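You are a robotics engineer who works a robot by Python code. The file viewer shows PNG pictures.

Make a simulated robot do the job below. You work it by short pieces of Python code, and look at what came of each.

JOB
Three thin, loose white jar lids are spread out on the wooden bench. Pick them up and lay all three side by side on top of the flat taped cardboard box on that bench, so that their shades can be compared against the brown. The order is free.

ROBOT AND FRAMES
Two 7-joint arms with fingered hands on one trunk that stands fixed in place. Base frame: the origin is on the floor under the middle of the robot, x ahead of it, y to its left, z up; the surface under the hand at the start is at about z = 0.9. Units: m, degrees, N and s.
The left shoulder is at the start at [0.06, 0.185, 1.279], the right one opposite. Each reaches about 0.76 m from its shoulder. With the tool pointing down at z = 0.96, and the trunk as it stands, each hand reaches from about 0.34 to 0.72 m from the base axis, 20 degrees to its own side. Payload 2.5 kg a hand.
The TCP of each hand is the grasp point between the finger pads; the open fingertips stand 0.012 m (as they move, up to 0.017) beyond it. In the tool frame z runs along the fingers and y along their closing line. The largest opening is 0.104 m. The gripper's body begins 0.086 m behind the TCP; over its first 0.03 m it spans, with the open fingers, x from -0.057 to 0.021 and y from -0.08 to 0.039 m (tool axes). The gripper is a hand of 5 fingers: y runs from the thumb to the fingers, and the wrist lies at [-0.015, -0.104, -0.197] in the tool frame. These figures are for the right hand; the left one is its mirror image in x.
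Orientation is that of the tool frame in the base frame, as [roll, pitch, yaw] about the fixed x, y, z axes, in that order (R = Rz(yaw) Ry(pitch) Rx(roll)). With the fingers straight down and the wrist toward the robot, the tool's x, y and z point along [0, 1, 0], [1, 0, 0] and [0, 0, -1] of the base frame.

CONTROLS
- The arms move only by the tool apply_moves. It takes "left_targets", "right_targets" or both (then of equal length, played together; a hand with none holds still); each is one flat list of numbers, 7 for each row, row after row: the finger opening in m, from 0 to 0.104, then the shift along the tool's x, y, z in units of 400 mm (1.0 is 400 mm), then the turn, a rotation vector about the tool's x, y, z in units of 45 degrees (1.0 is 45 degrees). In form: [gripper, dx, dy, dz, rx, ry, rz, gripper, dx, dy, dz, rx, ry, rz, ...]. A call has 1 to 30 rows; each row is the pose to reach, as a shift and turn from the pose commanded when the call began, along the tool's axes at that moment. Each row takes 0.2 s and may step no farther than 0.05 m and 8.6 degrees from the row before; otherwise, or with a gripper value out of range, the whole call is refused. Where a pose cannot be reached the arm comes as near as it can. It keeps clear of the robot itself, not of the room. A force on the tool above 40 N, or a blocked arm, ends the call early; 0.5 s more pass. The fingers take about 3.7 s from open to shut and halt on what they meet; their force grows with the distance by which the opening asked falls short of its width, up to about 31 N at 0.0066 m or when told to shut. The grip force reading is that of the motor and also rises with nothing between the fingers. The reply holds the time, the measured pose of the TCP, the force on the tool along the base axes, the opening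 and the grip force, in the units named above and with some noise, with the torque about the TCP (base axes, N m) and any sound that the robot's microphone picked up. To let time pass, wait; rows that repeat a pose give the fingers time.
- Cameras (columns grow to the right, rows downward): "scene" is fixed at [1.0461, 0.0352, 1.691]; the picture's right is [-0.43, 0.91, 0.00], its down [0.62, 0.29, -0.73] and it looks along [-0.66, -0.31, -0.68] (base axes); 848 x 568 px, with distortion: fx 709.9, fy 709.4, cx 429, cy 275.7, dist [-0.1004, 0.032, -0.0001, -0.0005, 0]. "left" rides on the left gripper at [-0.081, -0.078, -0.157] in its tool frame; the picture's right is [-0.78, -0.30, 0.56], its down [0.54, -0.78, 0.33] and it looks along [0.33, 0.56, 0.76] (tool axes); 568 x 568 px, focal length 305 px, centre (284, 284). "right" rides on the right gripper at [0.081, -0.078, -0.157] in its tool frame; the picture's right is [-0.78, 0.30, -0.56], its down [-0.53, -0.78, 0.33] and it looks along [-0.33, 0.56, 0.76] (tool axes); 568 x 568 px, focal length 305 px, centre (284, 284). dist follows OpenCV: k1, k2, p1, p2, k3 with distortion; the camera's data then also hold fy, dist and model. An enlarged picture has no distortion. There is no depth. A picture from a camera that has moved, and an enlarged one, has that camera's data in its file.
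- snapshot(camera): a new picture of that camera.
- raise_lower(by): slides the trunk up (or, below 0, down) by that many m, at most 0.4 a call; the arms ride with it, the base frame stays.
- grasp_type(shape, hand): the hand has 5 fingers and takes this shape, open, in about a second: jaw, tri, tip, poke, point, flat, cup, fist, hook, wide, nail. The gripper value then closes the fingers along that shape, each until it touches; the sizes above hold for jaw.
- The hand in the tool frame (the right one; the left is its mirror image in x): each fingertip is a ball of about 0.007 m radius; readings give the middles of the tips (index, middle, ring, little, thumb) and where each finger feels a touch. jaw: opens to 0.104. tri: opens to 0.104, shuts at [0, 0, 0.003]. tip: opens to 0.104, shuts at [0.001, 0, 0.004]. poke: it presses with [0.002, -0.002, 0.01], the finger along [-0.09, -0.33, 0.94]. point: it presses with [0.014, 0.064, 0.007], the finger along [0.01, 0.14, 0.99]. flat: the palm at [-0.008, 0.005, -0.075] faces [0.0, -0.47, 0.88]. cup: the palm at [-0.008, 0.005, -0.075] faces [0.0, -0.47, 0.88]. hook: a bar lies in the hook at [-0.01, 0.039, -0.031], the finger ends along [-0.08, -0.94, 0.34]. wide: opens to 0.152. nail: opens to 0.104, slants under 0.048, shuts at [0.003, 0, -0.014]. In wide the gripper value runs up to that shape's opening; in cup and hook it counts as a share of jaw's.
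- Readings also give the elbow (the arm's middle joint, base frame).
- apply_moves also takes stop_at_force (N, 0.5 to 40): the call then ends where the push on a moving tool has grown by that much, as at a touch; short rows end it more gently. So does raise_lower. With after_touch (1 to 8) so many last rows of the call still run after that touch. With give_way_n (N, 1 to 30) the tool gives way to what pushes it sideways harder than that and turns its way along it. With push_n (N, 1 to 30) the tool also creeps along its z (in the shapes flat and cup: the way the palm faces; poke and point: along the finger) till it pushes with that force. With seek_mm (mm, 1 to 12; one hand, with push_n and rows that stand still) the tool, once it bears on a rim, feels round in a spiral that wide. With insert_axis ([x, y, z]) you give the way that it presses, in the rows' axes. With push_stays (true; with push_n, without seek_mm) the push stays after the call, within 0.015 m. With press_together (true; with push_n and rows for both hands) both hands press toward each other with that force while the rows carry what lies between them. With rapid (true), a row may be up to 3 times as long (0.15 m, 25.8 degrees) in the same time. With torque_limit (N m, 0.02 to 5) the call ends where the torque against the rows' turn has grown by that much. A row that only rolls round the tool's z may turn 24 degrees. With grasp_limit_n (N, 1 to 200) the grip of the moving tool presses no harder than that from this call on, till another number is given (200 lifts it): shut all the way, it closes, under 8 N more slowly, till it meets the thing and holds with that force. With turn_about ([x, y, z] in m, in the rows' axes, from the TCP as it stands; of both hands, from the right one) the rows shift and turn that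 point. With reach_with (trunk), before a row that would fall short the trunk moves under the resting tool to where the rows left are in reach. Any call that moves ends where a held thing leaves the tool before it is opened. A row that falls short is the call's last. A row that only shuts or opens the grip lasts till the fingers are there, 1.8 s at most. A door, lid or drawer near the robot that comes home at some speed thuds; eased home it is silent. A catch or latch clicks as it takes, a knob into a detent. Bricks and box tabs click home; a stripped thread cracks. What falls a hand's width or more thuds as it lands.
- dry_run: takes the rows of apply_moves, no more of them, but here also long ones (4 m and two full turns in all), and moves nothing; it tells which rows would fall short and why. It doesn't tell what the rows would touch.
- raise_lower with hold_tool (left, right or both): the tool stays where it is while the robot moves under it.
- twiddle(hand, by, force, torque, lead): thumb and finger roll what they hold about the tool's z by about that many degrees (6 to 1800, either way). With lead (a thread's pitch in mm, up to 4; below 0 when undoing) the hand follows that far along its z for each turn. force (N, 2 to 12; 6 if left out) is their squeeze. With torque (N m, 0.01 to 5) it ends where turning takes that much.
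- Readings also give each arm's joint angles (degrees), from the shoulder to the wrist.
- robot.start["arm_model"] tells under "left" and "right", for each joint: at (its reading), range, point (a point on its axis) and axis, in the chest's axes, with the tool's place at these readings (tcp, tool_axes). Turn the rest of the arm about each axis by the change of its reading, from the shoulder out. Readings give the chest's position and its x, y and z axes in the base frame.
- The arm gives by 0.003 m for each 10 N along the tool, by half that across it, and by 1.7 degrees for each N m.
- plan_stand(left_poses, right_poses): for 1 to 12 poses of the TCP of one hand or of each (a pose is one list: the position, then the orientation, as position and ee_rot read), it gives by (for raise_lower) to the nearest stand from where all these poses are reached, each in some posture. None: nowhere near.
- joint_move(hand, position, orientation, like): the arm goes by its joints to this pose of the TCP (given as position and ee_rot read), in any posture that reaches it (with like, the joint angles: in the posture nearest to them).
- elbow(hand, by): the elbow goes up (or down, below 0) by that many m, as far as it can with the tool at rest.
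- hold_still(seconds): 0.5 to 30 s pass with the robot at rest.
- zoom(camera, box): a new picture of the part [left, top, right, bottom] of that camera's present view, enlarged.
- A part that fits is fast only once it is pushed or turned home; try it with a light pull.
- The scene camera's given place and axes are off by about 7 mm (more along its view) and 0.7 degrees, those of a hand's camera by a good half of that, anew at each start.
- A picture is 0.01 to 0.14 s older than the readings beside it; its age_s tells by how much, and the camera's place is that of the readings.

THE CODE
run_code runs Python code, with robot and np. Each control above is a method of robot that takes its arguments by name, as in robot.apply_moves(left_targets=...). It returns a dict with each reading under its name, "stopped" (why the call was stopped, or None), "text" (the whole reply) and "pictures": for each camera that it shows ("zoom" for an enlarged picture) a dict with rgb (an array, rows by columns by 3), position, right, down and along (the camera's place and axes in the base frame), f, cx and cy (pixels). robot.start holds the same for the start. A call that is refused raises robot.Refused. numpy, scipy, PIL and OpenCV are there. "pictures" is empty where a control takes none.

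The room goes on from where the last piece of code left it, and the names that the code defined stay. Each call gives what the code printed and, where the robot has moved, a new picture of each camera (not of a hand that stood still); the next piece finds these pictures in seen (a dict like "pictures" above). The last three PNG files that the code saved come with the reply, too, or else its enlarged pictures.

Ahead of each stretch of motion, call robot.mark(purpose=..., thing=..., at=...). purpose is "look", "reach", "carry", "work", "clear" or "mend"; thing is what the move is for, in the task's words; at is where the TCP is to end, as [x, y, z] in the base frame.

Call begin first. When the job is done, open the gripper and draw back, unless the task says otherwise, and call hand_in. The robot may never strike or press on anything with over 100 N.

Request:
begin()

```text
The code runs in /workdir/runs/start0.
time_s: 0.0
left_position: [0.5311, -0.0238, 1.2925]
left_ee_rot: [180.0, -0.1, 90.1]
left_contact_force: [-0.1, 0.1, 0.1]
left_moment: [-0.04, -0.04, -0.02]
left_gripper_width: 0.1036
left_gripper_force: 0.1
left_shape: jaw
left_fingertips: [[-0.0056, 0.0583, 0.0034], [0.0109, 0.0594, 0.0041], [0.0276, 0.06, -0.0002], [0.0423, 0.0576, -0.0189], [0.0002, -0.06, 0.0018]]
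left_joint angles: [101.9, 2.6, -58.6, 66.3, 53.9, -104.4, 51.9]
left_elbow: [0.3236, 0.1781, 1.3449]
right_position: [0.3068, -0.3927, 1.1628]
right_ee_rot: [-180.0, 0.0, 90.0]
right_contact_force: [-0.5, -0.3, -0.3]
right_moment: [-0.02, 0.04, 0.01]
right_gripper_width: 0.1038
right_gripper_force: 0.0
right_shape: jaw
right_fingertips: [[0.006, 0.0583, 0.0026], [-0.0105, 0.0591, 0.0046], [-0.0272, 0.0593, -0.0003], [-0.0429, 0.0576, -0.0191], [0.0002, -0.0587, 0.0023]]
right_joint angles: [-17.3, 60.0, 62.5, 126.1, 78.6, -103.4, 8.9]
right_elbow: [0.0309, -0.4288, 1.1596]
trunk travel left (down, up): [-0.674, 0.266]
chest position: [-0.0006, -0.001, 1.2792]
chest axes: [[1.0, 0.0, 0.0], [0.0, 1.0, 0.0], [0.0, 0.0, 1.0]]
at 0 s; pictures: scene, right, left
```

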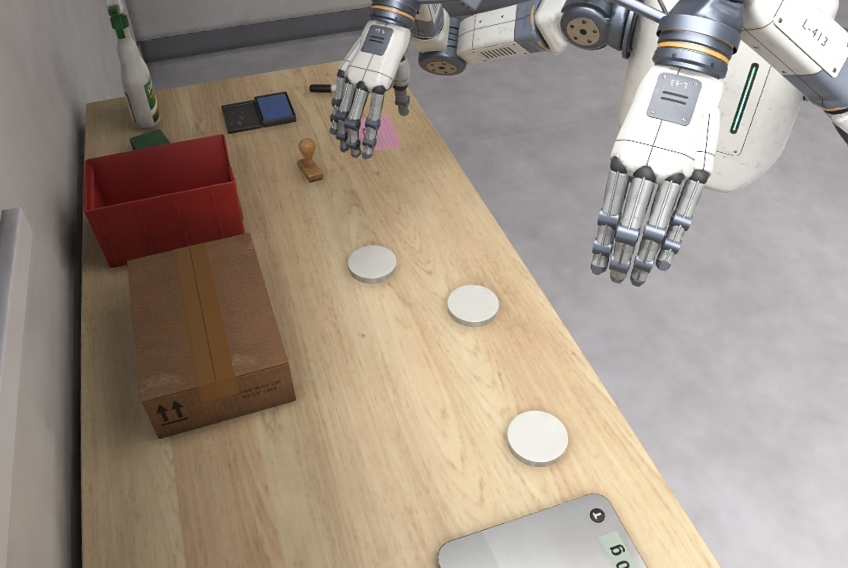

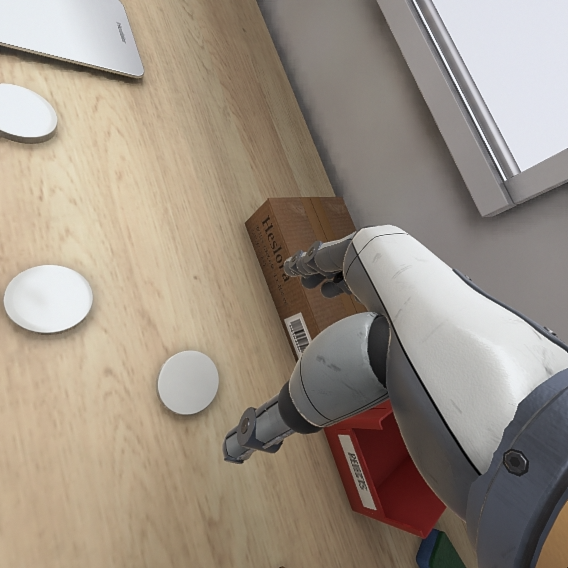

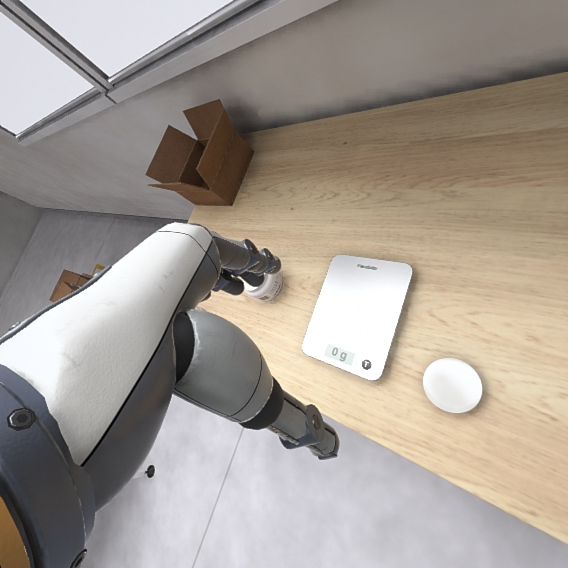

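```python
import json
from PIL import Image
s=robot.start
print(s.keys())
for k,p in s['pictures'].items():
    print(k,{a:(b if a!='rgb' else b.shape) for a,b in p.items()})
print(json.dumps(s['arm_model'],default=str))
Z={}
for n,b in dict(lids=[330,220,530,354],lid3=[470,390,610,484],box=[90,215,390,445]).items():
    r=robot.zoom(camera='scene',box=b)
    p=r['pictures']['zoom'];Z[n]=p
    print(n,{a:(b if a!='rgb' else b.shape) for a,b in p.items()})
    Image.fromarray(p['rgb']).save(n+'.png')
```

```text
dict_keys(['stopped', 'text', 'time_s', 'left_position', 'left_ee_rot', 'left_contact_force', 'left_moment', 'left_gripper_width', 'left_gripper_force', 'left_shape', 'left_fingertips', 'left_joint angles', 'left_elbow', 'right_position', 'right_ee_rot', 'right_contact_force', 'right_moment', 'right_gripper_width', 'right_gripper_force', 'right_shape', 'right_fingertips', 'right_joint angles', 'right_elbow', 'trunk travel left (down, up)', 'chest position', 'chest axes', 'pictures', 'arm_model'])
scene {'position': array([1.0461, 0.0352, 1.691 ]), 'right': array([-0.4255,  0.905 ,  0.    ]), 'down': array([ 0.6171,  0.2901, -0.7315]), 'along': array([-0.662 , -0.3112, -0.6819]), 'f': 709.9, 'cx': 429.0, 'cy': 275.7, 'fy': 709.4, 'dist': array([-1.004e-01,  3.200e-02, -1.000e-04, -5.000e-04,  0.000e+00]), 'model': 'radial', 'age_s': 0.073, 'rgb': (568, 848, 3)}
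right {'position': array([ 0.2284, -0.312 ,  1.3195]), 'right': array([ 0.2964, -0.7756,  0.5573]), 'down': array([-0.7767, -0.5352, -0.3319]), 'along': array([ 0.5557, -0.3346, -0.761 ]), 'f': 304.7, 'cx': 284.0, 'cy': 284.0, 'age_s': 0.033, 'rgb': (568, 568, 3)}
left {'position': array([ 0.4518, -0.1062,  1.4483]), 'right': array([-0.2955, -0.7757, -0.5576]), 'down': array([-0.7771,  0.5347, -0.332 ]), 'along': array([ 0.5557,  0.3351, -0.7608]), 'f': 304.7, 'cx': 284.0, 'cy': 284.0, 'age_s': 0.049, 'rgb': (568, 568, 3)}
{"left": {"at": [101.91, 2.58, -58.57, 66.31, 53.86, -104.35, 51.94], "range": [[-66.0, 170.0], [-23.0, 147.0], [-147.0, 147.0], [2.0, 144.0], [-164.0, 164.0], [-115.0, 115.0], [-172.0, 172.0]], "point": [[0.06, 0.1262, 0.0], [0.06, 0.185, 0.0], [0.1392, 0.1886, 0.0167], [0.3225, 0.1801, 0.066], [0.3683, 0.1243, 0.112], [0.4264, -0.0105, 0.2105], [0.4595, -0.0105, 0.1666]], "axis": [[0.0, -1.0, 0.0], [-0.2064, 0.0, 0.9785], [-0.9775, -0.045, -0.2062], [0.1991, -0.5209, -0.8301], [-0.3286, 0.7625, -0.5573], [-0.6282, -0.6171, -0.474], [-0.6018, -0.0008, 0.7986]], "slides": [false, false, false, false, false, false, false], "tcp": [0.5309, -0.0253, 0.0133], "tool_axes": [[-0.001, 1.0, 0.0002], [1.0, 0.001, 0.0], [0.0, 0.0002, -1.0]]}, "right": {"at": [-17.29, 60.01, 62.52, 126.06, 78.59, -103.37, 8.95], "range": [[-66.0, 170.0], [-23.0, 147.0], [-147.0, 147.0], [2.0, 144.0], [-164.0, 164.0], [-115.0, 115.0], [-172.0, 172.0]], "point": [[0.06, -0.1262, 0.0], [0.06, -0.185, 0.0], [0.048, -0.2552, -0.0387], [0.0332, -0.4277, -0.117], [0.091, -0.4344, -0.0542], [0.2021, -0.4076, 0.0808], [0.2352, -0.4076, 0.0368]], "axis": [[0.0, -1.0, 0.0], [-0.9548, 0.0, 0.2973], [-0.1486, -0.8661, -0.4773], [-0.7283, -0.2307, 0.6453], [0.6283, 0.1512, 0.7631], [0.1242, -0.9878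, 0.0935], [0.6019, 0.0001, -0.7986]], "slides": [false, false, false, false, false, false, false], "tcp": [0.3065, -0.3926, -0.1165], "tool_axes": [[0.0, 1.0, 0.0001], [1.0, 0.0, 0.0001], [0.0001, 0.0001, -1.0]]}}
lids {'position': array([1.0461, 0.0352, 1.691 ]), 'right': array([-0.4255,  0.905 ,  0.    ]), 'down': array([ 0.6171,  0.2901, -0.7315]), 'along': array([-0.662 , -0.3112, -0.6819]), 'f': 3000.0, 'cx': 419.5, 'cy': 237.8, 'age_s': 0.073, 'rgb': (572, 848, 3)}
lid3 {'position': array([1.0461, 0.0352, 1.691 ]), 'right': array([-0.4255,  0.905 ,  0.    ]), 'down': array([ 0.6171,  0.2901, -0.7315]), 'along': array([-0.662 , -0.3112, -0.6819]), 'f': 4187.2, 'cx': -239.6, 'cy': -676.7, 'age_s': 0.073, 'rgb': (572, 848, 3)}
box {'position': array([1.0461, 0.0352, 1.691 ]), 'right': array([-0.4255,  0.905 ,  0.    ]), 'down': array([ 0.6171,  0.2901, -0.7315]), 'along': array([-0.662 , -0.3112, -0.6819]), 'f': 1718.4, 'cx': 892.7, 'cy': 150.2, 'age_s': 0.073, 'rgb': (572, 848, 3)}
at 0 s; pictures: lids.png, lid3.png, box.png
```

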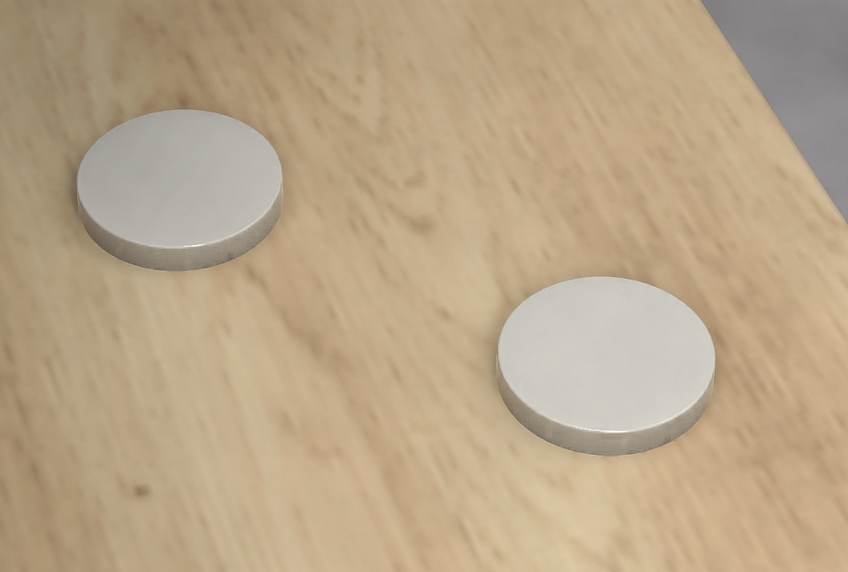

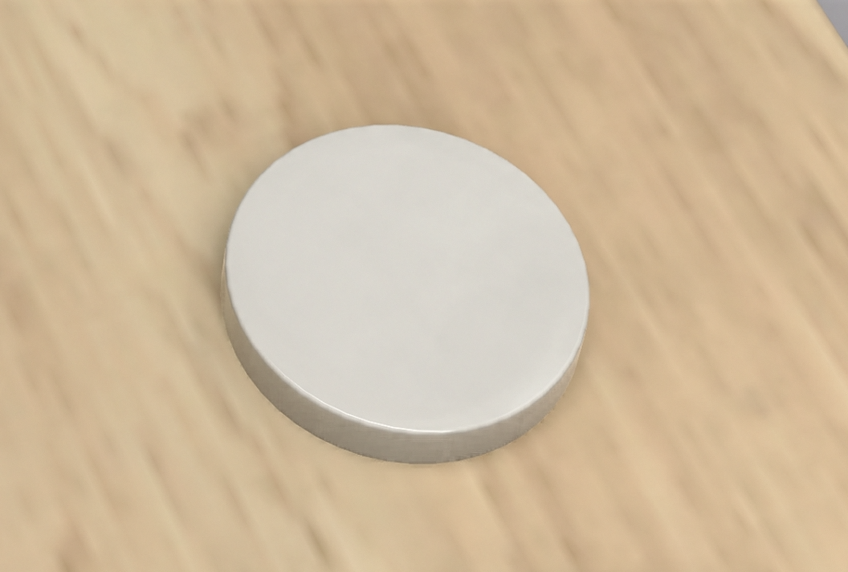

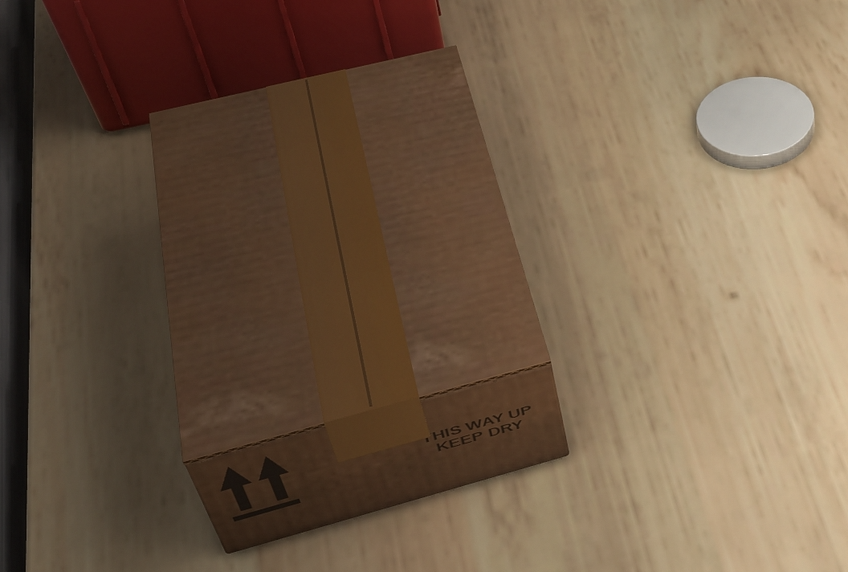

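```python
for n,(c,b) in dict(r_lids=('right',[0,220,230,450]),r_box=('right',[220,170,440,390]),l_lid=('left',[400,335,500,435])).items():
    r=robot.zoom(camera=c,box=b)
    p=r['pictures']['zoom'];Z[n]=p
    print(n,{a:(b if a!='rgb' else b.shape) for a,b in p.items()})
    Image.fromarray(p['rgb']).save(n+'.png')
import cv2
def ray(p,u,v):
    if 'dist' in p:
        K=np.array([[p['f'],0,p['cx']],[0,p['fy'],p['cy']],[0,0,1]])
        x,y=cv2.undistortPoints(np.array([[[u,v]]],float),K,np.array(p['dist']))[0,0]
    else:
        x,y=(u-p['cx'])/p['f'],(v-p['cy'])/p['f']
    d=np.array(p['along'])+x*np.array(p['right'])+y*np.array(p['down'])
    return np.array(p['position']),d/np.linalg.norm(d)
def onz(p,u,v,z):
    o,d=ray(p,u,v);return o+d*(z-o[2])/d[2]
def tri(*rs):
    A=np.zeros((3,3));b=np.zeros(3)
    for o,d in rs:
        M=np.eye(3)-np.outer(d,d);A+=M;b+=M@o
    x=np.linalg.solve(A,b)
    return x,[np.linalg.norm(np.cross(x-o,d)) for o,d in rs]
def proj(p,X):
    X=np.atleast_2d(X)-np.array(p['position'])
    x=X@np.array(p['right']);y=X@np.array(p['down']);z=X@np.array(p['along'])
    x=x/z;y=y/z
    if 'dist' in p:
        k1,k2,p1,p2,k3=p['dist'];r2=x*x+y*y;k=1+k1*r2+k2*r2*r2
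        x,y=x*k+2*p1*x*y+p2*(r2+2*x*x),y*k+p1*(r2+2*y*y)+2*p2*x*y
    return np.stack([p['f']*x+p['cx'],p.get('fy',p['f'])*y+p['cy']],1)
np.set_printoptions(precision=4,suppress=True)
print(onz(Z['lids'],180,178,.91),onz(Z['lids'],606,354,.91),onz(Z['lid3'],408,278,.91))
```

```text
r_lids {'position': array([ 0.2284, -0.312 ,  1.3195]), 'right': array([ 0.2964, -0.7756,  0.5573]), 'down': array([-0.7767, -0.5352, -0.3319]), 'along': array([ 0.5557, -0.3346, -0.761 ]), 'f': 752.5, 'cx': 701.4, 'cy': 158.1, 'age_s': 0.033, 'rgb': (568, 568, 3)}
r_box {'position': array([ 0.2284, -0.312 ,  1.3195]), 'right': array([ 0.2964, -0.7756,  0.5573]), 'down': array([-0.7767, -0.5352, -0.3319]), 'along': array([ 0.5557, -0.3346, -0.761 ]), 'f': 786.7, 'cx': 165.2, 'cy': 294.3, 'age_s': 0.033, 'rgb': (568, 568, 3)}
l_lid {'position': array([ 0.4518, -0.1062,  1.4483]), 'right': array([-0.2955, -0.7757, -0.5576]), 'down': array([-0.7771,  0.5347, -0.332 ]), 'along': array([ 0.5557,  0.3351, -0.7608]), 'f': 1730.6, 'cx': -658.9, 'cy': -289.7, 'age_s': 0.049, 'rgb': (568, 568, 3)}
[ 0.2967 -0.4203  0.91  ] [ 0.3153 -0.2328  0.91  ] [ 0.5058 -0.0615  0.91  ]
at 0 s; pictures: r_lids.png, r_box.png, l_lid.png
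```

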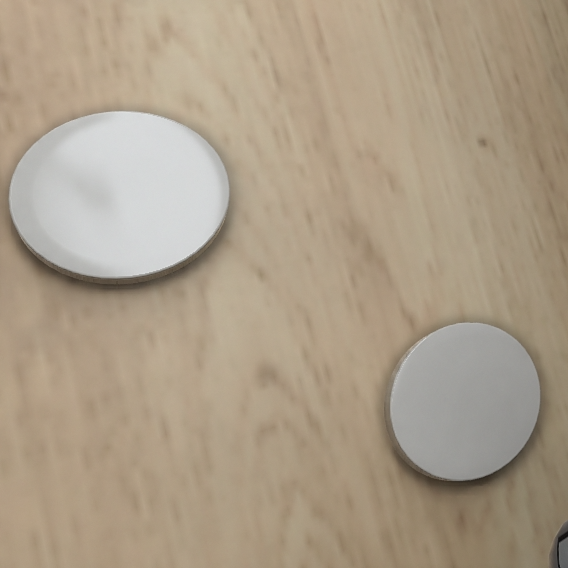

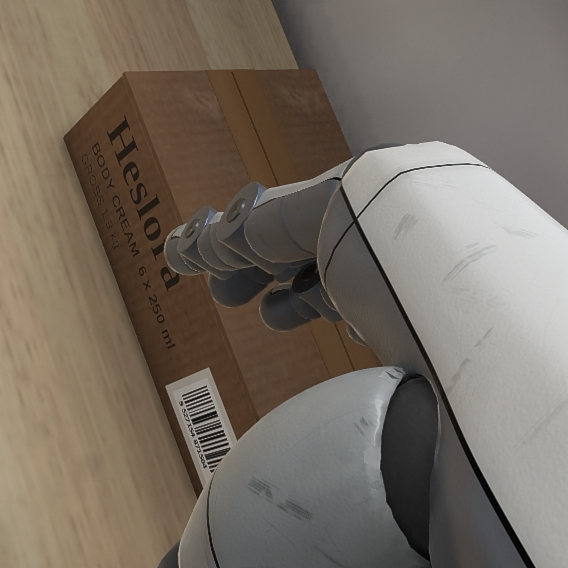

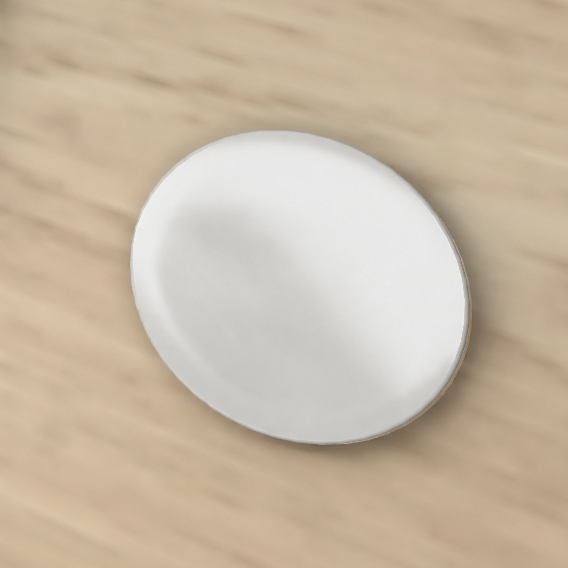

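```python
from scipy.optimize import least_squares
from scipy import ndimage as ndi
print('A',tri(ray(Z['lids'],180,178),ray(Z['r_lids'],465,401)))
print('B',tri(ray(Z['lids'],606,354),ray(Z['r_lids'],121,194)))
print('C',tri(ray(Z['lid3'],408,278),ray(Z['l_lid'],298,286)))
print('knot',tri(ray(Z['lids'],141,491),ray(Z['r_lids'],484,143)))
print('box top corner',tri(ray(Z['box'],551,361),ray(Z['r_box'],124,72)))
print('box bot corner',tri(ray(Z['box'],569,455),ray(Z['r_box'],64,138)))
print('box top far corner',tri(ray(Z['box'],183,461),ray(Z['r_box'],315,69)))
```

```text
A (array([ 0.309 , -0.4125,  0.9229]), [np.float64(0.0002746799418083825), np.float64(0.0002746799418083208)])
B (array([ 0.3241, -0.2313,  0.9185]), [np.float64(0.0016753623271919436), np.float64(0.0016753623271920262)])
C (array([ 0.5112, -0.0645,  0.9163]), [np.float64(0.0039018868548727527), np.float64(0.0039018868548727427)])
knot (array([ 0.446 , -0.3559,  0.9086]), [np.float64(0.0009641521614160918), np.float64(0.0009641521614162234)])
box top corner (array([ 0.5894, -0.3797,  0.9885]), [np.float64(0.0001424557786488734), np.float64(0.00014245577864885892)])
box bot corner (array([ 0.5898, -0.3808,  0.9069]), [np.float64(0.00035385524414310654), np.float64(0.0003538552441431986)])
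box top far corner (array([ 0.7232, -0.5083,  0.9886]), [np.float64(0.0016448860759243217), np.float64(0.0016448860759240831)])
at 0 s; pictures: none, as the robot has not moved
```

```python
zb=0.988
BOX=np.array([onz(Z['box'],u,v,zb) for u,v in [(551,361),(183,461),(150,114),(456,45)]])
print(BOX,[np.linalg.norm(BOX[i]-BOX[(i+1)%4]) for i in range(4)],BOX.mean(0))
def circ(P):
    f=lambda q:np.linalg.norm(P[:,:2]-q[:2],axis=1)-q[2]
    r=least_squares(f,[*P[:,:2].mean(0),.04],loss='soft_l1',f_scale=.0005);return r.x,np.abs(f(r.x)).max()
pts=dict(A=('lids',[(78,183),(283,177),(183,109),(178,247)]),B=('lids',[(498,350),(715,357),(603,276),(610,432)]),C=('lid3',[(227,262),(589,296),(385,125),(428,432)]),
 Ar=('r_lids',[(390,410),(540,392),(472,322),(458,480)]),Br=('r_lids',[(10,198),(229,190),(123,111),(112,277)]),Cl=('l_lid',[(132,262),(466,310),(275,130),(325,443)]))
for k,(n,pp) in pts.items():
    print(k,circ(np.array([onz(Z[n],u,v,.918) for u,v in pp])))
# thickness
for n,t,b in [('lids',(178,247),(181,270)),('lids',(610,432),(608,455)),('lid3',(428,432),(423,463))]:
    T=onz(Z[n],*t,.918);o,d=ray(Z[n],*b)
    s_=np.linalg.norm(T[:2]-o[:2])/np.linalg.norm(d[:2]);print('thick',T[2]-(o+s_*d)[2])
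def plan(p,z,name,xr=(0,1.0),yr=(-1.1,0.3),res=.0014):
    xs=np.arange(xr[1],xr[0],-res);ys=np.arange(yr[1],yr[0],-res)
    X,Y=np.meshgrid(xs,ys,indexing='ij')
    uv=proj(p,np.stack([X.ravel(),Y.ravel(),np.full(X.size,z)],1)).reshape(*X.shape,2).astype(np.float32)
    im=cv2.remap(p['rgb'],uv[...,0],uv[...,1],cv2.INTER_LINEAR)
    for x in np.arange(np.ceil(xr[0]*10)/10,xr[1],.1):
        r=int((xr[1]-x)/res);cv2.line(im,(0,r),(im.shape[1],r),(0,120,255),1);cv2.putText(im,'%.1f'%x,(0,r),0,.4,(255,255,0))
    for y in np.arange(np.ceil(yr[0]*10)/10,yr[1],.1):
        c=int((yr[1]-y)/res);cv2.line(im,(c,0),(c,im.shape[0]),(0,120,255),1);cv2.putText(im,'%.1f'%y,(c,12),0,.4,(255,255,0))
    Image.fromarray(im).save(name)
plan(s['pictures']['scene'],.906,'plan.png')
plan(s['pictures']['scene'],.988,'plan2.png')
r=robot.zoom(camera='scene',box=[60,60,420,300]);Z['far']=r['pictures']['zoom'];Image.fromarray(Z['far']['rgb']).save('far.png')
```

```text
[[ 0.589  -0.3798  0.988 ]
 [ 0.7226 -0.5109  0.988 ]
 [ 0.5281 -0.7121  0.988 ]
 [ 0.3933 -0.5815  0.988 ]] [np.float64(0.18713837352979362), np.float64(0.27981888950353206), np.float64(0.18765107874463682), np.float64(0.2810781886383594)] [ 0.5583 -0.5461  0.988 ]
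A (array([ 0.3033, -0.4159,  0.0398]), np.float64(0.00022835106740760197))
B (array([ 0.3218, -0.2303,  0.0396]), np.float64(0.0002769373345437587))
C (array([ 0.5103, -0.061 ,  0.0393]), np.float64(0.00012394187198454948))
Ar (array([ 0.3121, -0.4148,  0.0386]), np.float64(5.606911280194721e-05))
Br (array([ 0.3271, -0.2338,  0.0385]), np.float64(5.888566804140849e-06))
Cl (array([ 0.5136, -0.0675,  0.0385]), np.float64(0.00022613639504887734))
thick 0.012012390960380204
thick 0.011933732680352027
thick 0.011871352246593525
at 0 s; pictures: plan.png, plan2.png, far.png
```

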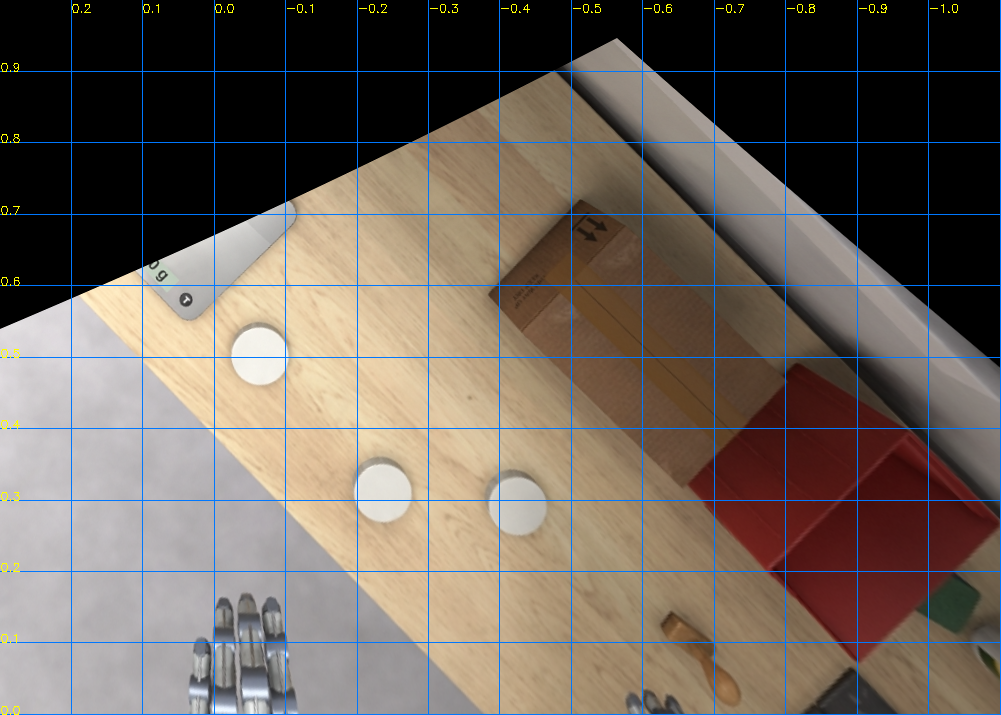

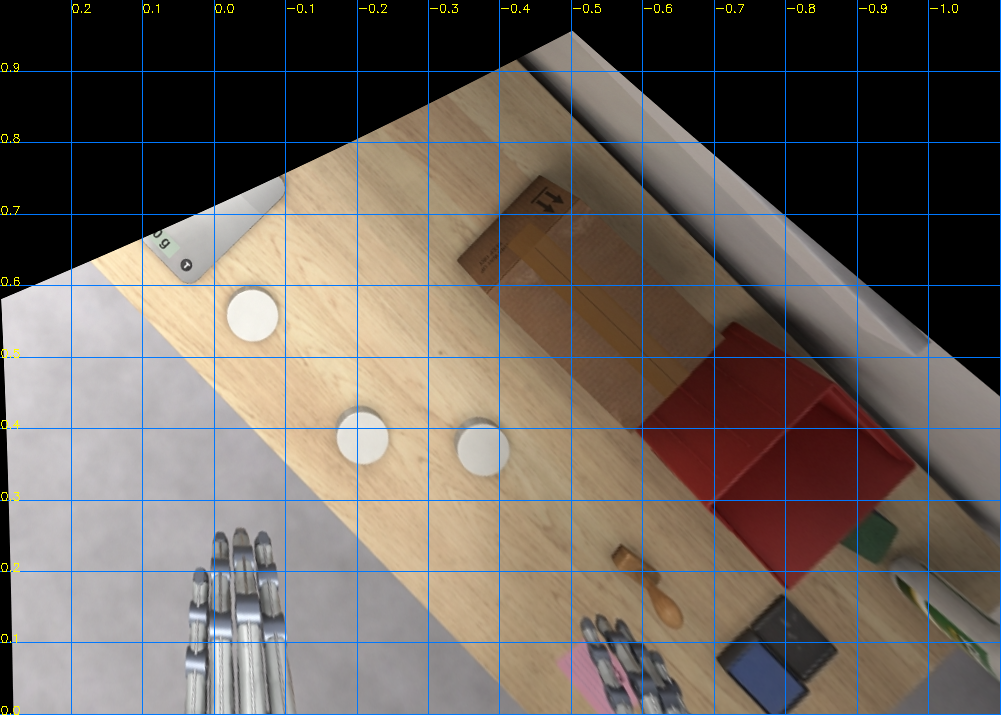

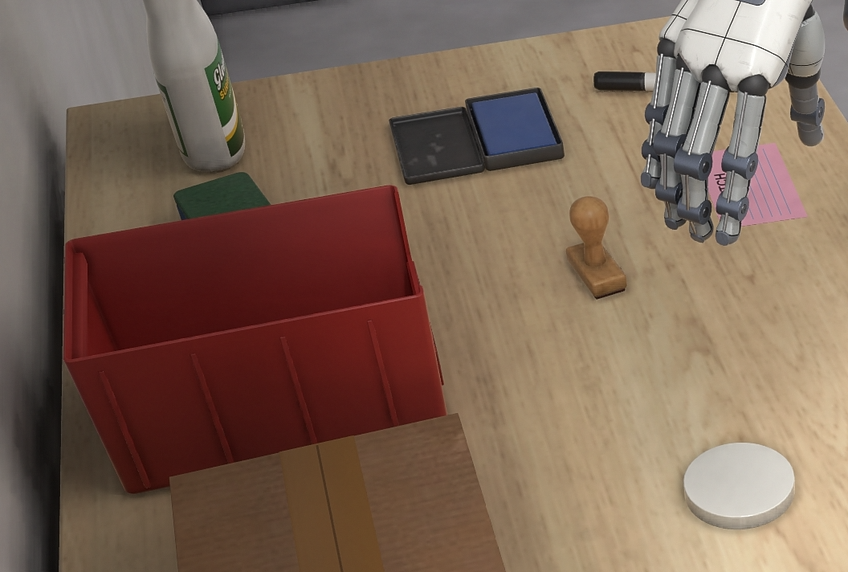

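```python
from scipy.spatial.transform import Rotation as Rot, Slerp
def Ry(yaw): return Rot.from_euler('xyz',[180,0,yaw],degrees=True)
U=(BOX[0]-BOX[3]+BOX[1]-BOX[2]);U/=np.linalg.norm(U)
V=np.array([U[1],-U[0],0]);BC=BOX.mean(0)
YAW=np.degrees(np.arctan2(U[1],U[0]));print(U,V,YAW)
slots=[BC+U*a-V*0.03 for a in(-.086,0,.086)]
print(slots)
L=dict(A=np.array([.310,-.414,.918]),B=np.array([.326,-.233,.918]),C=np.array([.512,-.065,.918]))
cur=dict(p=np.array(s['right_position']),R=Rot.from_euler('xyz',s['right_ee_rot'],degrees=True),g=.104)
def rows_of(poses):
    out=[]
    for p,R,g in poses:
        d=cur['R'].inv().apply(p-cur['p'])/.4
        rv=(cur['R'].inv()*R).as_rotvec(degrees=True)/45
        out+=[float(g),*map(float,d),*map(float,rv)]
    return out
def bez(P,t):
    P=[np.array(p,float) for p in P]
    while len(P)>1:P=[a*(1-t)+b*t for a,b in zip(P[:-1],P[1:])]
    return P[0]
def path(ctrl,R1,g1,step=.04,ang=7.5,nmin=2):
    P=np.array([bez([cur['p']]+list(ctrl),t) for t in np.linspace(0,1,400)])
    S=np.r_[0,np.cumsum(np.linalg.norm(np.diff(P,axis=0),axis=1))]
    a=np.degrees((cur['R'].inv()*R1).magnitude())
    n=max(nmin,int(np.ceil(1.35*max(S[-1]/step,a/ang))))
    t=np.arange(1,n+1)/n;e=.3*t+.7*(3*t**2-2*t**3);e[-1]=1
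    sl=Slerp([0,1],Rot.concatenate([cur['R'],R1]))
    return [(np.array([np.interp(k*S[-1],S,P[:,i]) for i in range(3)]),sl(k),cur['g']+(g1-cur['g'])*k) for k in e]
def show(r):
    print('stopped',r['stopped'],'t',r['time_s'])
    for k in r:
        if k.startswith('right') or 'sound' in k or k=='chest position':print(' ',k,r[k])
def go(poses,**kw):
    r=robot.apply_moves(right_targets=rows_of(poses),**kw)
    if r['stopped'] or 'push_n' in kw:
        cur.update(p=np.array(r['right_position']),R=Rot.from_euler('xyz',r['right_ee_rot'],degrees=True),g=poses[-1][2])
    else: cur.update(p=poses[-1][0],R=poses[-1][1],g=poses[-1][2])
    show(r);return r
for n,p,y in [('A',L['A'],YAW),('B',L['B'],YAW),('B',L['B'],65),('C',L['C'],YAW),('C',L['C'],75)]+[('S%d'%i,q+[0,0,dz],YAW) for i,q in enumerate(slots) for dz in(.015,.07)]:
    r=robot.dry_run(right_targets=rows_of([(p,Ry(y),.1)]))
    print(n,y,r['text'])
```

```text
[0.6958 0.7182 0.    ] [ 0.7182 -0.6958  0.    ] 45.90877353998533
[array([ 0.4769, -0.587 ,  0.988 ]), array([ 0.5367, -0.5252,  0.988 ]), array([ 0.5965, -0.4635,  0.988 ])]
A 45.90877353998533 every row is in reach
right fingertips at the last pose, as now bent (base frame): [[0.356, -0.45, 0.915], [0.344, -0.463, 0.914], [0.333, -0.475, 0.918], [0.321, -0.484, 0.937], [0.267, -0.373, 0.916]]
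B 45.90877353998533 right hand would fall short: row 1 (row 1: joint 4 at its end (1 is at the shoulder); short by 0.185 m and 28.0 degrees; another posture of the arm reaches the last pose; with reach_with the robot looks for a place from which the rows are in reach)
right fingertips at the last pose, as now bent (base frame): [[0.372, -0.269, 0.915], [0.36, -0.282, 0.914], [0.349, -0.294, 0.918], [0.337, -0.303, 0.937], [0.283, -0.192, 0.916]]
B 65 right hand would fall short: row 1 (row 1: joint 4 at its end (1 is at the shoulder); short by 0.159 m and 13.0 degrees; another posture of the arm reaches the last pose; with reach_with the robot looks for a place from which the rows are in reach)
right fingertips at the last pose, as now bent (base frame): [[0.381, -0.252, 0.915], [0.375, -0.268, 0.914], [0.367, -0.283, 0.918], [0.359, -0.296, 0.937], [0.272, -0.208, 0.916]]
C 45.90877353998533 every row is in reach
right fingertips at the last pose, as now bent (base frame): [[0.558, -0.101, 0.915], [0.546, -0.114, 0.914], [0.535, -0.126, 0.918], [0.523, -0.135, 0.937], [0.469, -0.024, 0.916]]
C 75 every row is in reach
right fingertips at the last pose, as now bent (base frame): [[0.569, -0.074, 0.915], [0.566, -0.091, 0.914], [0.562, -0.107, 0.918], [0.556, -0.121, 0.937], [0.455, -0.05, 0.916]]
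S0 45.90877353998533 every row is in reach
right fingertips at the last pose, as now bent (base frame): [[0.522, -0.623, 1.0], [0.511, -0.636, 0.999], [0.5, -0.648, 1.003], [0.488, -0.657, 1.022], [0.434, -0.546, 1.001]]
S0 45.90877353998533 every row is in reach
right fingertips at the last pose, as now bent (base frame): [[0.522, -0.623, 1.055], [0.511, -0.636, 1.054], [0.5, -0.648, 1.058], [0.488, -0.657, 1.077], [0.434, -0.546, 1.056]]
S1 45.90877353998533 every row is in reach
right fingertips at the last pose, as now bent (base frame): [[0.582, -0.561, 1.0], [0.571, -0.574, 0.999], [0.559, -0.586, 1.003], [0.547, -0.596, 1.022], [0.494, -0.484, 1.001]]
S1 45.90877353998533 every row is in reach
right fingertips at the last pose, as now bent (base frame): [[0.582, -0.561, 1.055], [0.571, -0.574, 1.054], [0.559, -0.586, 1.058], [0.547, -0.596, 1.077], [0.494, -0.484, 1.056]]
S2 45.90877353998533 every row is in reach
right fingertips at the last pose, as now bent (base frame): [[0.642, -0.499, 1.0], [0.631, -0.512, 0.999], [0.619, -0.525, 1.003], [0.607, -0.534, 1.022], [0.554, -0.422, 1.001]]
S2 45.90877353998533 every row is in reach
right fingertips at the last pose, as now bent (base frame): [[0.642, -0.499, 1.055], [0.631, -0.512, 1.054], [0.619, -0.525, 1.058], [0.607, -0.534, 1.077], [0.554, -0.422, 1.056]]
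at 0 s; pictures: scene
```

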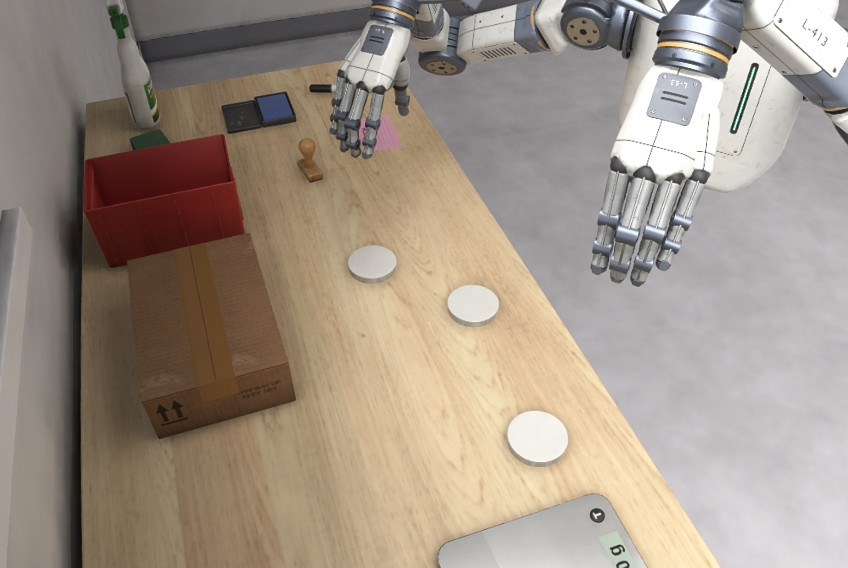

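```python
up=lambda p,h:np.array(p)+[0,0,h]
for yb,yc in [(YAW,YAW),(65,75),(80,90)]:
    seq=[(up(L['A'],.05),YAW),(L['A'],YAW),(up(L['A'],.1),YAW),(up(slots[0],.05),YAW),(up(slots[0],.015),YAW),(up(slots[0],.06),YAW),
     ([.37,-.35,1.03],(yb+YAW)/2),(up(L['B'],.05),yb),(L['B'],yb),(up(L['B'],.05),yb),([.42,-.36,1.03],(yb+YAW)/2),(up(slots[1],.05),YAW),(up(slots[1],.015),YAW),(up(slots[1],.06),YAW),
     ([.52,-.3,1.03],(yc+YAW)/2),(up(L['C'],.05),yc),(L['C'],yc),(up(L['C'],.05),yc),([.55,-.3,1.03],(yc+YAW)/2),(up(slots[2],.05),YAW),(up(slots[2],.015),YAW),(up(slots[2],.06),YAW)]
    r=robot.dry_run(right_targets=rows_of([(np.array(p),Ry(y),.1) for p,y in seq]))
    print(yb,yc,r['text'])
print(r.keys())
```

```text
45.90877353998533 45.90877353998533 every row is in reach
right fingertips at the last pose, as now bent (base frame): [[0.642, -0.499, 1.045], [0.631, -0.512, 1.044], [0.619, -0.525, 1.048], [0.607, -0.534, 1.067], [0.554, -0.422, 1.046]]
65 75 right hand would fall short: row 8, 10 (row 8: joint 4 at its end (1 is at the shoulder); short by 0.012 m and 1.0 degrees; another posture of the arm reaches the last pose; with reach_with the robot looks for a place from which the rows are in reach)
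right fingertips at the last pose, as now bent (base frame): [[0.642, -0.499, 1.045], [0.631, -0.512, 1.044], [0.619, -0.525, 1.048], [0.607, -0.534, 1.067], [0.554, -0.422, 1.046]]
80 90 right hand would fall short: row 10 (row 10: joint 4 at its end (1 is at the shoulder); short by 0.005 m and 0.0 degrees; another posture of the arm reaches the last pose; with reach_with the robot looks for a place from which the rows are in reach)
right fingertips at the last pose, as now bent (base frame): [[0.642, -0.499, 1.045], [0.631, -0.512, 1.044], [0.619, -0.525, 1.048], [0.607, -0.534, 1.067], [0.554, -0.422, 1.046]]
dict_keys(['stopped', 'text', 'right hand would fall short', 'right fingertips at the last pose, as now bent (base frame)', 'pictures'])
at 0 s; pictures: scene
```

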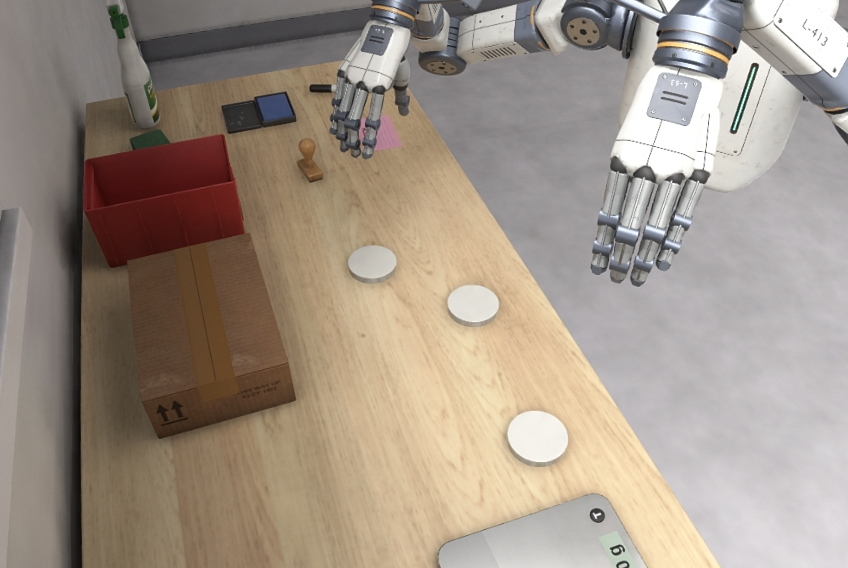

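```python
RG=Ry(YAW)
tgt=np.array([.310,-.414,.962])
P=path([[.318,-.42,1.04],tgt],RG,.104)
d=robot.dry_run(right_targets=rows_of(P));print(len(P),d['text'])
if d['text'].startswith('every'):
    robot.mark(purpose='reach',thing='first white jar lid',at=[.310,-.414,.922])
    r=robot.grasp_type(shape='tri',hand='right');show(r)
    r=go(P)
```

```text
8 every row is in reach
right fingertips at the last pose, as now bent (base frame): [[0.356, -0.45, 0.959], [0.344, -0.463, 0.958], [0.333, -0.475, 0.962], [0.321, -0.484, 0.981], [0.267, -0.373, 0.96]]
stopped None t 0.9
  right_position [0.3068, -0.3927, 1.1628]
  right_ee_rot [-180.0, 0.0, 90.0]
  right_contact_force [0.0, 0.1, 0.2]
  right_moment [-0.02, -0.02, -0.04]
  right_gripper_width 0.1023
  right_gripper_force 0.0
  right_shape tri
  right_fingertips [[0.0078, 0.0574, 0.003], [-0.0085, 0.0587, 0.0033], [-0.0251, -0.0076, -0.0497], [-0.0359, -0.0088, -0.0561], [0.0002, -0.0587, 0.0023]]
  right_joint angles [-17.3, 60.0, 62.5, 126.1, 78.6, -103.4, 9.0]
  right_elbow [0.0309, -0.4288, 1.1596]
  chest position [-0.0006, -0.001, 1.2792]
stopped None t 3.0
  right_position [0.3082, -0.4135, 0.9595]
  right_ee_rot [-179.8, 0.0, 46.1]
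  right_contact_force [0.5, -0.7, -0.3]
  right_moment [0.0, -0.02, -0.03]
  right_gripper_width 0.1019
  right_gripper_force 0.1
  right_shape tri
  right_fingertips [[0.0078, 0.0574, 0.003], [-0.0085, 0.0587, 0.0033], [-0.025, -0.0071, -0.0546], [-0.0359, -0.0081, -0.0623], [0.0002, -0.0598, 0.0017]]
  right_joint angles [-26.7, 34.1, 30.8, 128.9, 19.8, -84.1, 41.7]
  right_elbow [-0.0202, -0.3445, 1.0771]
  right joints allow a turn about the tool's z of [40.0, -230.0]
  chest position [-0.0006, -0.0011, 1.2792]
at 3 s; pictures: scene, right
```

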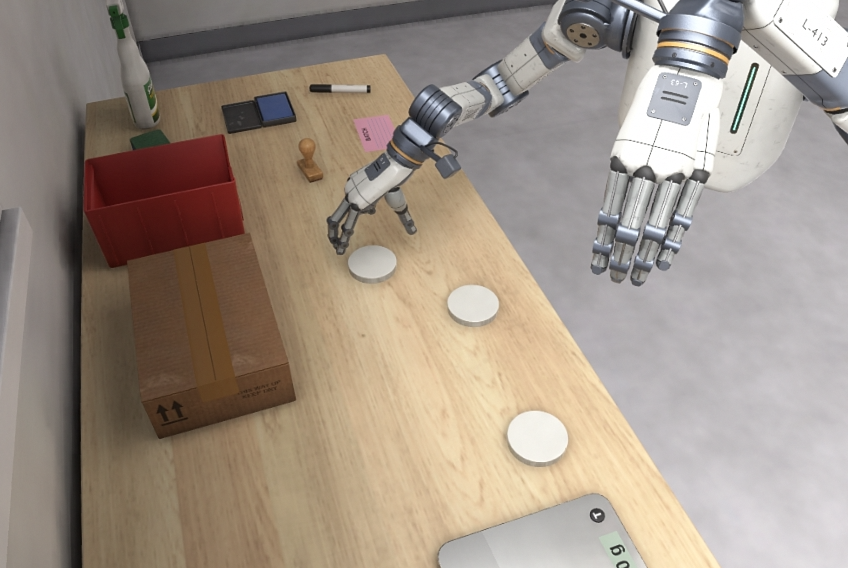

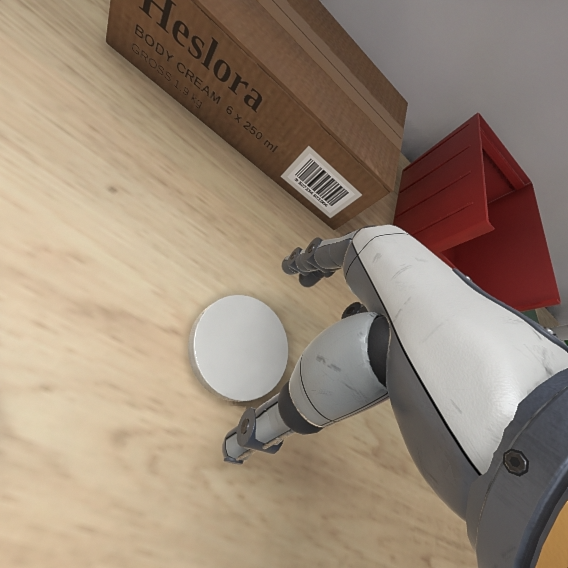

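```python
def zm(n,c,b,save=True):
    r=robot.zoom(camera=c,box=b);Z[n]=r['pictures']['zoom']
    if save:Image.fromarray(Z[n]['rgb']).save(n+'.png')
    return r
H1=seen['right'];print(H1['position'],H1['along'])
r=zm('a2','right',[170,280,310,420]);print(r['text']);print(Z['a2']['position'])
zm('sh','scene',[305,190,445,290])
zm('rb2','right',[90,0,420,330])
```

```text
[ 0.3103 -0.3026  1.1176] [ 0.1678 -0.6246 -0.7627]
4.06 times; it has an f, cx and cy of its own
[ 0.3103 -0.3026  1.1176]
at 3 s; pictures: a2.png, sh.png, rb2.png
```

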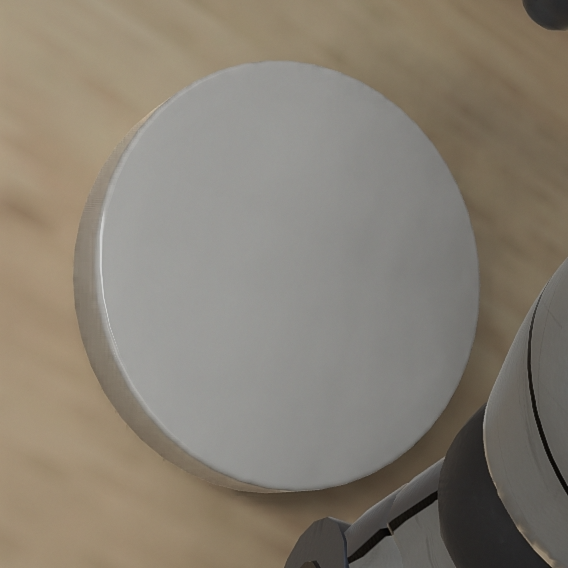

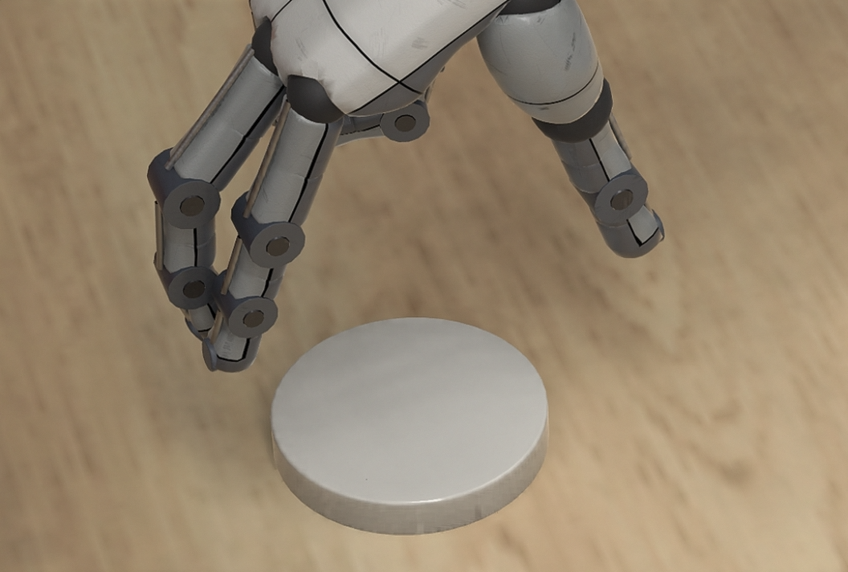

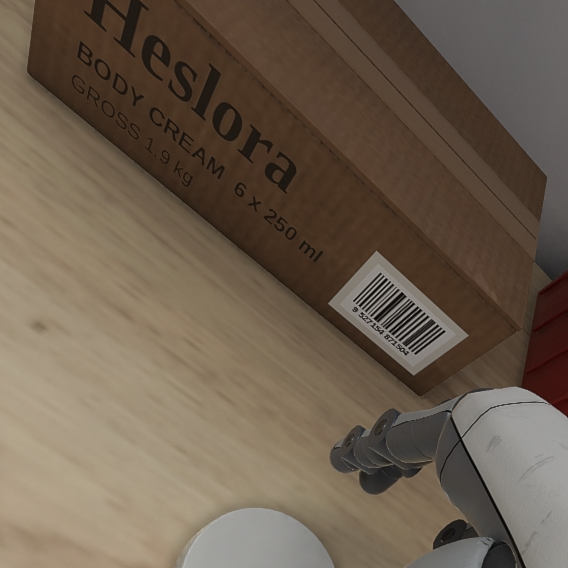

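```python
pa=[(283,61),(479,285),(295,491),(101,255),(160,108),(405,112),(430,428),(160,430)]
for z in(.912,.915,.918,.921,.924):
    print(z,circ(np.array([onz(Z['a2'],u,v,z) for u,v in pa])),circ(np.array([onz(Z['r_lids'],u,v,z) for u,v in pts['Ar'][1]]))[0],circ(np.array([onz(Z['lids'],u,v,z) for u,v in pts['A'][1]]))[0])
print('knot',tri(ray(Z['rb2'],39,326),ray(Z['r_lids'],484,143)))
print('boxbot',tri(ray(Z['rb2'],27,71),ray(Z['r_box'],64,138)))
print('box c3',tri(ray(Z['rb2'],521,329),ray(Z['box'],456,45)))
print('box c2',tri(ray(Z['rb2'],547,177),ray(Z['box'],150,114)))
print('box c3 bot',onz(Z['rb2'],421,395,.906),onz(Z['rb2'],521,329,.988))
pm=np.array([0.3082, -0.4135, 0.9595]);Rm=Rot.from_euler('xyz',[-179.8,0,46.1],degrees=True)
tips=pm+Rm.apply([[0.0078, 0.0574, 0.003], [-0.0085, 0.0587, 0.0033],[0.0002, -0.0598, 0.0017]])
print(proj(Z['sh'],tips),proj(H1,tips),proj(Z['rb2'],tips))
```

```text
0.912 (array([ 0.3156, -0.4161,  0.0392]), np.float64(0.0008102468683220398)) [ 0.3133 -0.4163  0.0392] [ 0.2976 -0.4194  0.0401]
0.915 (array([ 0.3155, -0.4145,  0.0386]), np.float64(0.0007964832156683033)) [ 0.3127 -0.4155  0.0389] [ 0.3005 -0.4177  0.0399]
0.918 (array([ 0.3154, -0.4128,  0.038 ]), np.float64(0.0007827473828478648)) [ 0.3121 -0.4148  0.0386] [ 0.3033 -0.4159  0.0398]
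0.921 (array([ 0.3153, -0.4112,  0.0374]), np.float64(0.0007690570665576726)) [ 0.3115 -0.414   0.0384] [ 0.3062 -0.4142  0.0396]
0.924 (array([ 0.3152, -0.4095,  0.0369]), np.float64(0.000755401207846576)) [ 0.3108 -0.4132  0.0381] [ 0.3091 -0.4124  0.0395]
knot (array([ 0.4504, -0.3567,  0.903 ]), [np.float64(0.0011625154972515054), np.float64(0.0011625154972514096)])
boxbot (array([ 0.5903, -0.3801,  0.9073]), [np.float64(0.0011452694125604669), np.float64(0.0011452694125603845)])
box c3 (array([ 0.4027, -0.5716,  0.9915]), [np.float64(0.005728964800837702), np.float64(0.0057289648008374645)])
box c2 (array([ 0.5355, -0.7017,  0.9908]), [np.float64(0.005570036231763893), np.float64(0.005570036231763981)])
box c3 bot [ 0.4074 -0.5724  0.906 ] [ 0.4041 -0.5667  0.988 ]
[[212.0624 383.7294]
 [191.8135 349.2759]
 [604.8903 264.6488]] [[293.5928 269.4277]
 [310.57   280.2762]
 [243.4258 446.7298]] [[350.4096 463.7206]
 [379.6279 482.3912]
 [264.0702 768.864 ]]
at 3 s; pictures: none, as the robot has not moved
```

```python
robot.mark(purpose='reach',thing='first white jar lid',at=[.315,-.4155,.914])
P=[(np.array([.313,-.415,.95]),RG,.098),(np.array([.315,-.4155,.935]),RG,.094)]+[(np.array([.315,-.4155,z]),RG,.094) for z in np.r_[.926,np.arange(.923,.906,-.002)]]
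r=go(P,stop_at_force=2.5);print(r['text'])
```

```text
stopped stopped in row 12 (right hand): the force on the tool changed by as much as was asked; the commanded pose now lies on the row's line, as far along as the tool got t 6.8
  right_position [0.3149, -0.4154, 0.9113]
  right_ee_rot [180.0, 0.1, 46.1]
  right_contact_force [0.3, -0.4, 1.2]
  right_moment [-0.06, -0.04, 0.01]
  right_gripper_width 0.0946
  right_gripper_force 0.1
  right_shape tri
  right_fingertips [[0.0089, 0.0544, 0.004], [-0.0085, 0.0554, 0.0039], [-0.025, -0.0071, -0.0546], [-0.0359, -0.0081, -0.0623], [-0.0001, -0.0551, 0.0029]]
  right_touch [None, [-0.012, 0.0566, 0.0124], None, None, None]
  right_joint angles [-26.8, 30.3, 25.3, 121.7, 13.8, -74.6, 41.6]
  right_elbow [-0.0278, -0.3297, 1.0665]
  right joints allow a turn about the tool's z of [210.0, -220.0]
  chest position [-0.0008, -0.0008, 1.2792]
time_s: 6.8
left_position: [0.5309, -0.0236, 1.2924]
left_ee_rot: [180.0, -0.1, 90.1]
left_contact_force: [0.1, 0.4, 0.0]
left_moment: [0.0, -0.01, -0.01]
left_gripper_width: 0.1036
left_gripper_force: 0.1
left_shape: jaw
left_fingertips: [[-0.0056, 0.0583, 0.0034], [0.0109, 0.0594, 0.0041], [0.0276, 0.06, -0.0002], [0.0423, 0.0576, -0.0189], [0.0002, -0.06, 0.0018]]
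left_joint angles: [101.9, 2.6, -58.6, 66.3, 53.9, -104.4, 51.9]
left_elbow: [0.3236, 0.1781, 1.3449]
right_position: [0.3149, -0.4154, 0.9113]
right_ee_rot: [180.0, 0.1, 46.1]
right_contact_force: [0.3, -0.4, 1.2]
right_moment: [-0.06, -0.04, 0.01]
right_gripper_width: 0.0946
right_gripper_force: 0.1
right_shape: tri
right_fingertips: [[0.0089, 0.0544, 0.004], [-0.0085, 0.0554, 0.0039], [-0.025, -0.0071, -0.0546], [-0.0359, -0.0081, -0.0623], [-0.0001, -0.0551, 0.0029]]
right_touch: [-, [-0.012, 0.0566, 0.0124], -, -, -]
right_joint angles: [-26.8, 30.3, 25.3, 121.7, 13.8, -74.6, 41.6]
right_elbow: [-0.0278, -0.3297, 1.0665]
right joints allow a turn about the tool's z of: [210.0, -220.0]
trunk travel left (down, up): [-0.674, 0.266]
chest position: [-0.0008, -0.0008, 1.2792]
chest axes: [[1.0, 0.0, 0.0002], [0.0, 1.0, -0.0002], [-0.0002, 0.0002, 1.0]]
stopped in row 12 (right hand): the force on the tool changed by as much as was asked; the commanded pose now lies on the row's line, as far along as the tool got
at 7 s; pictures: scene, right
```

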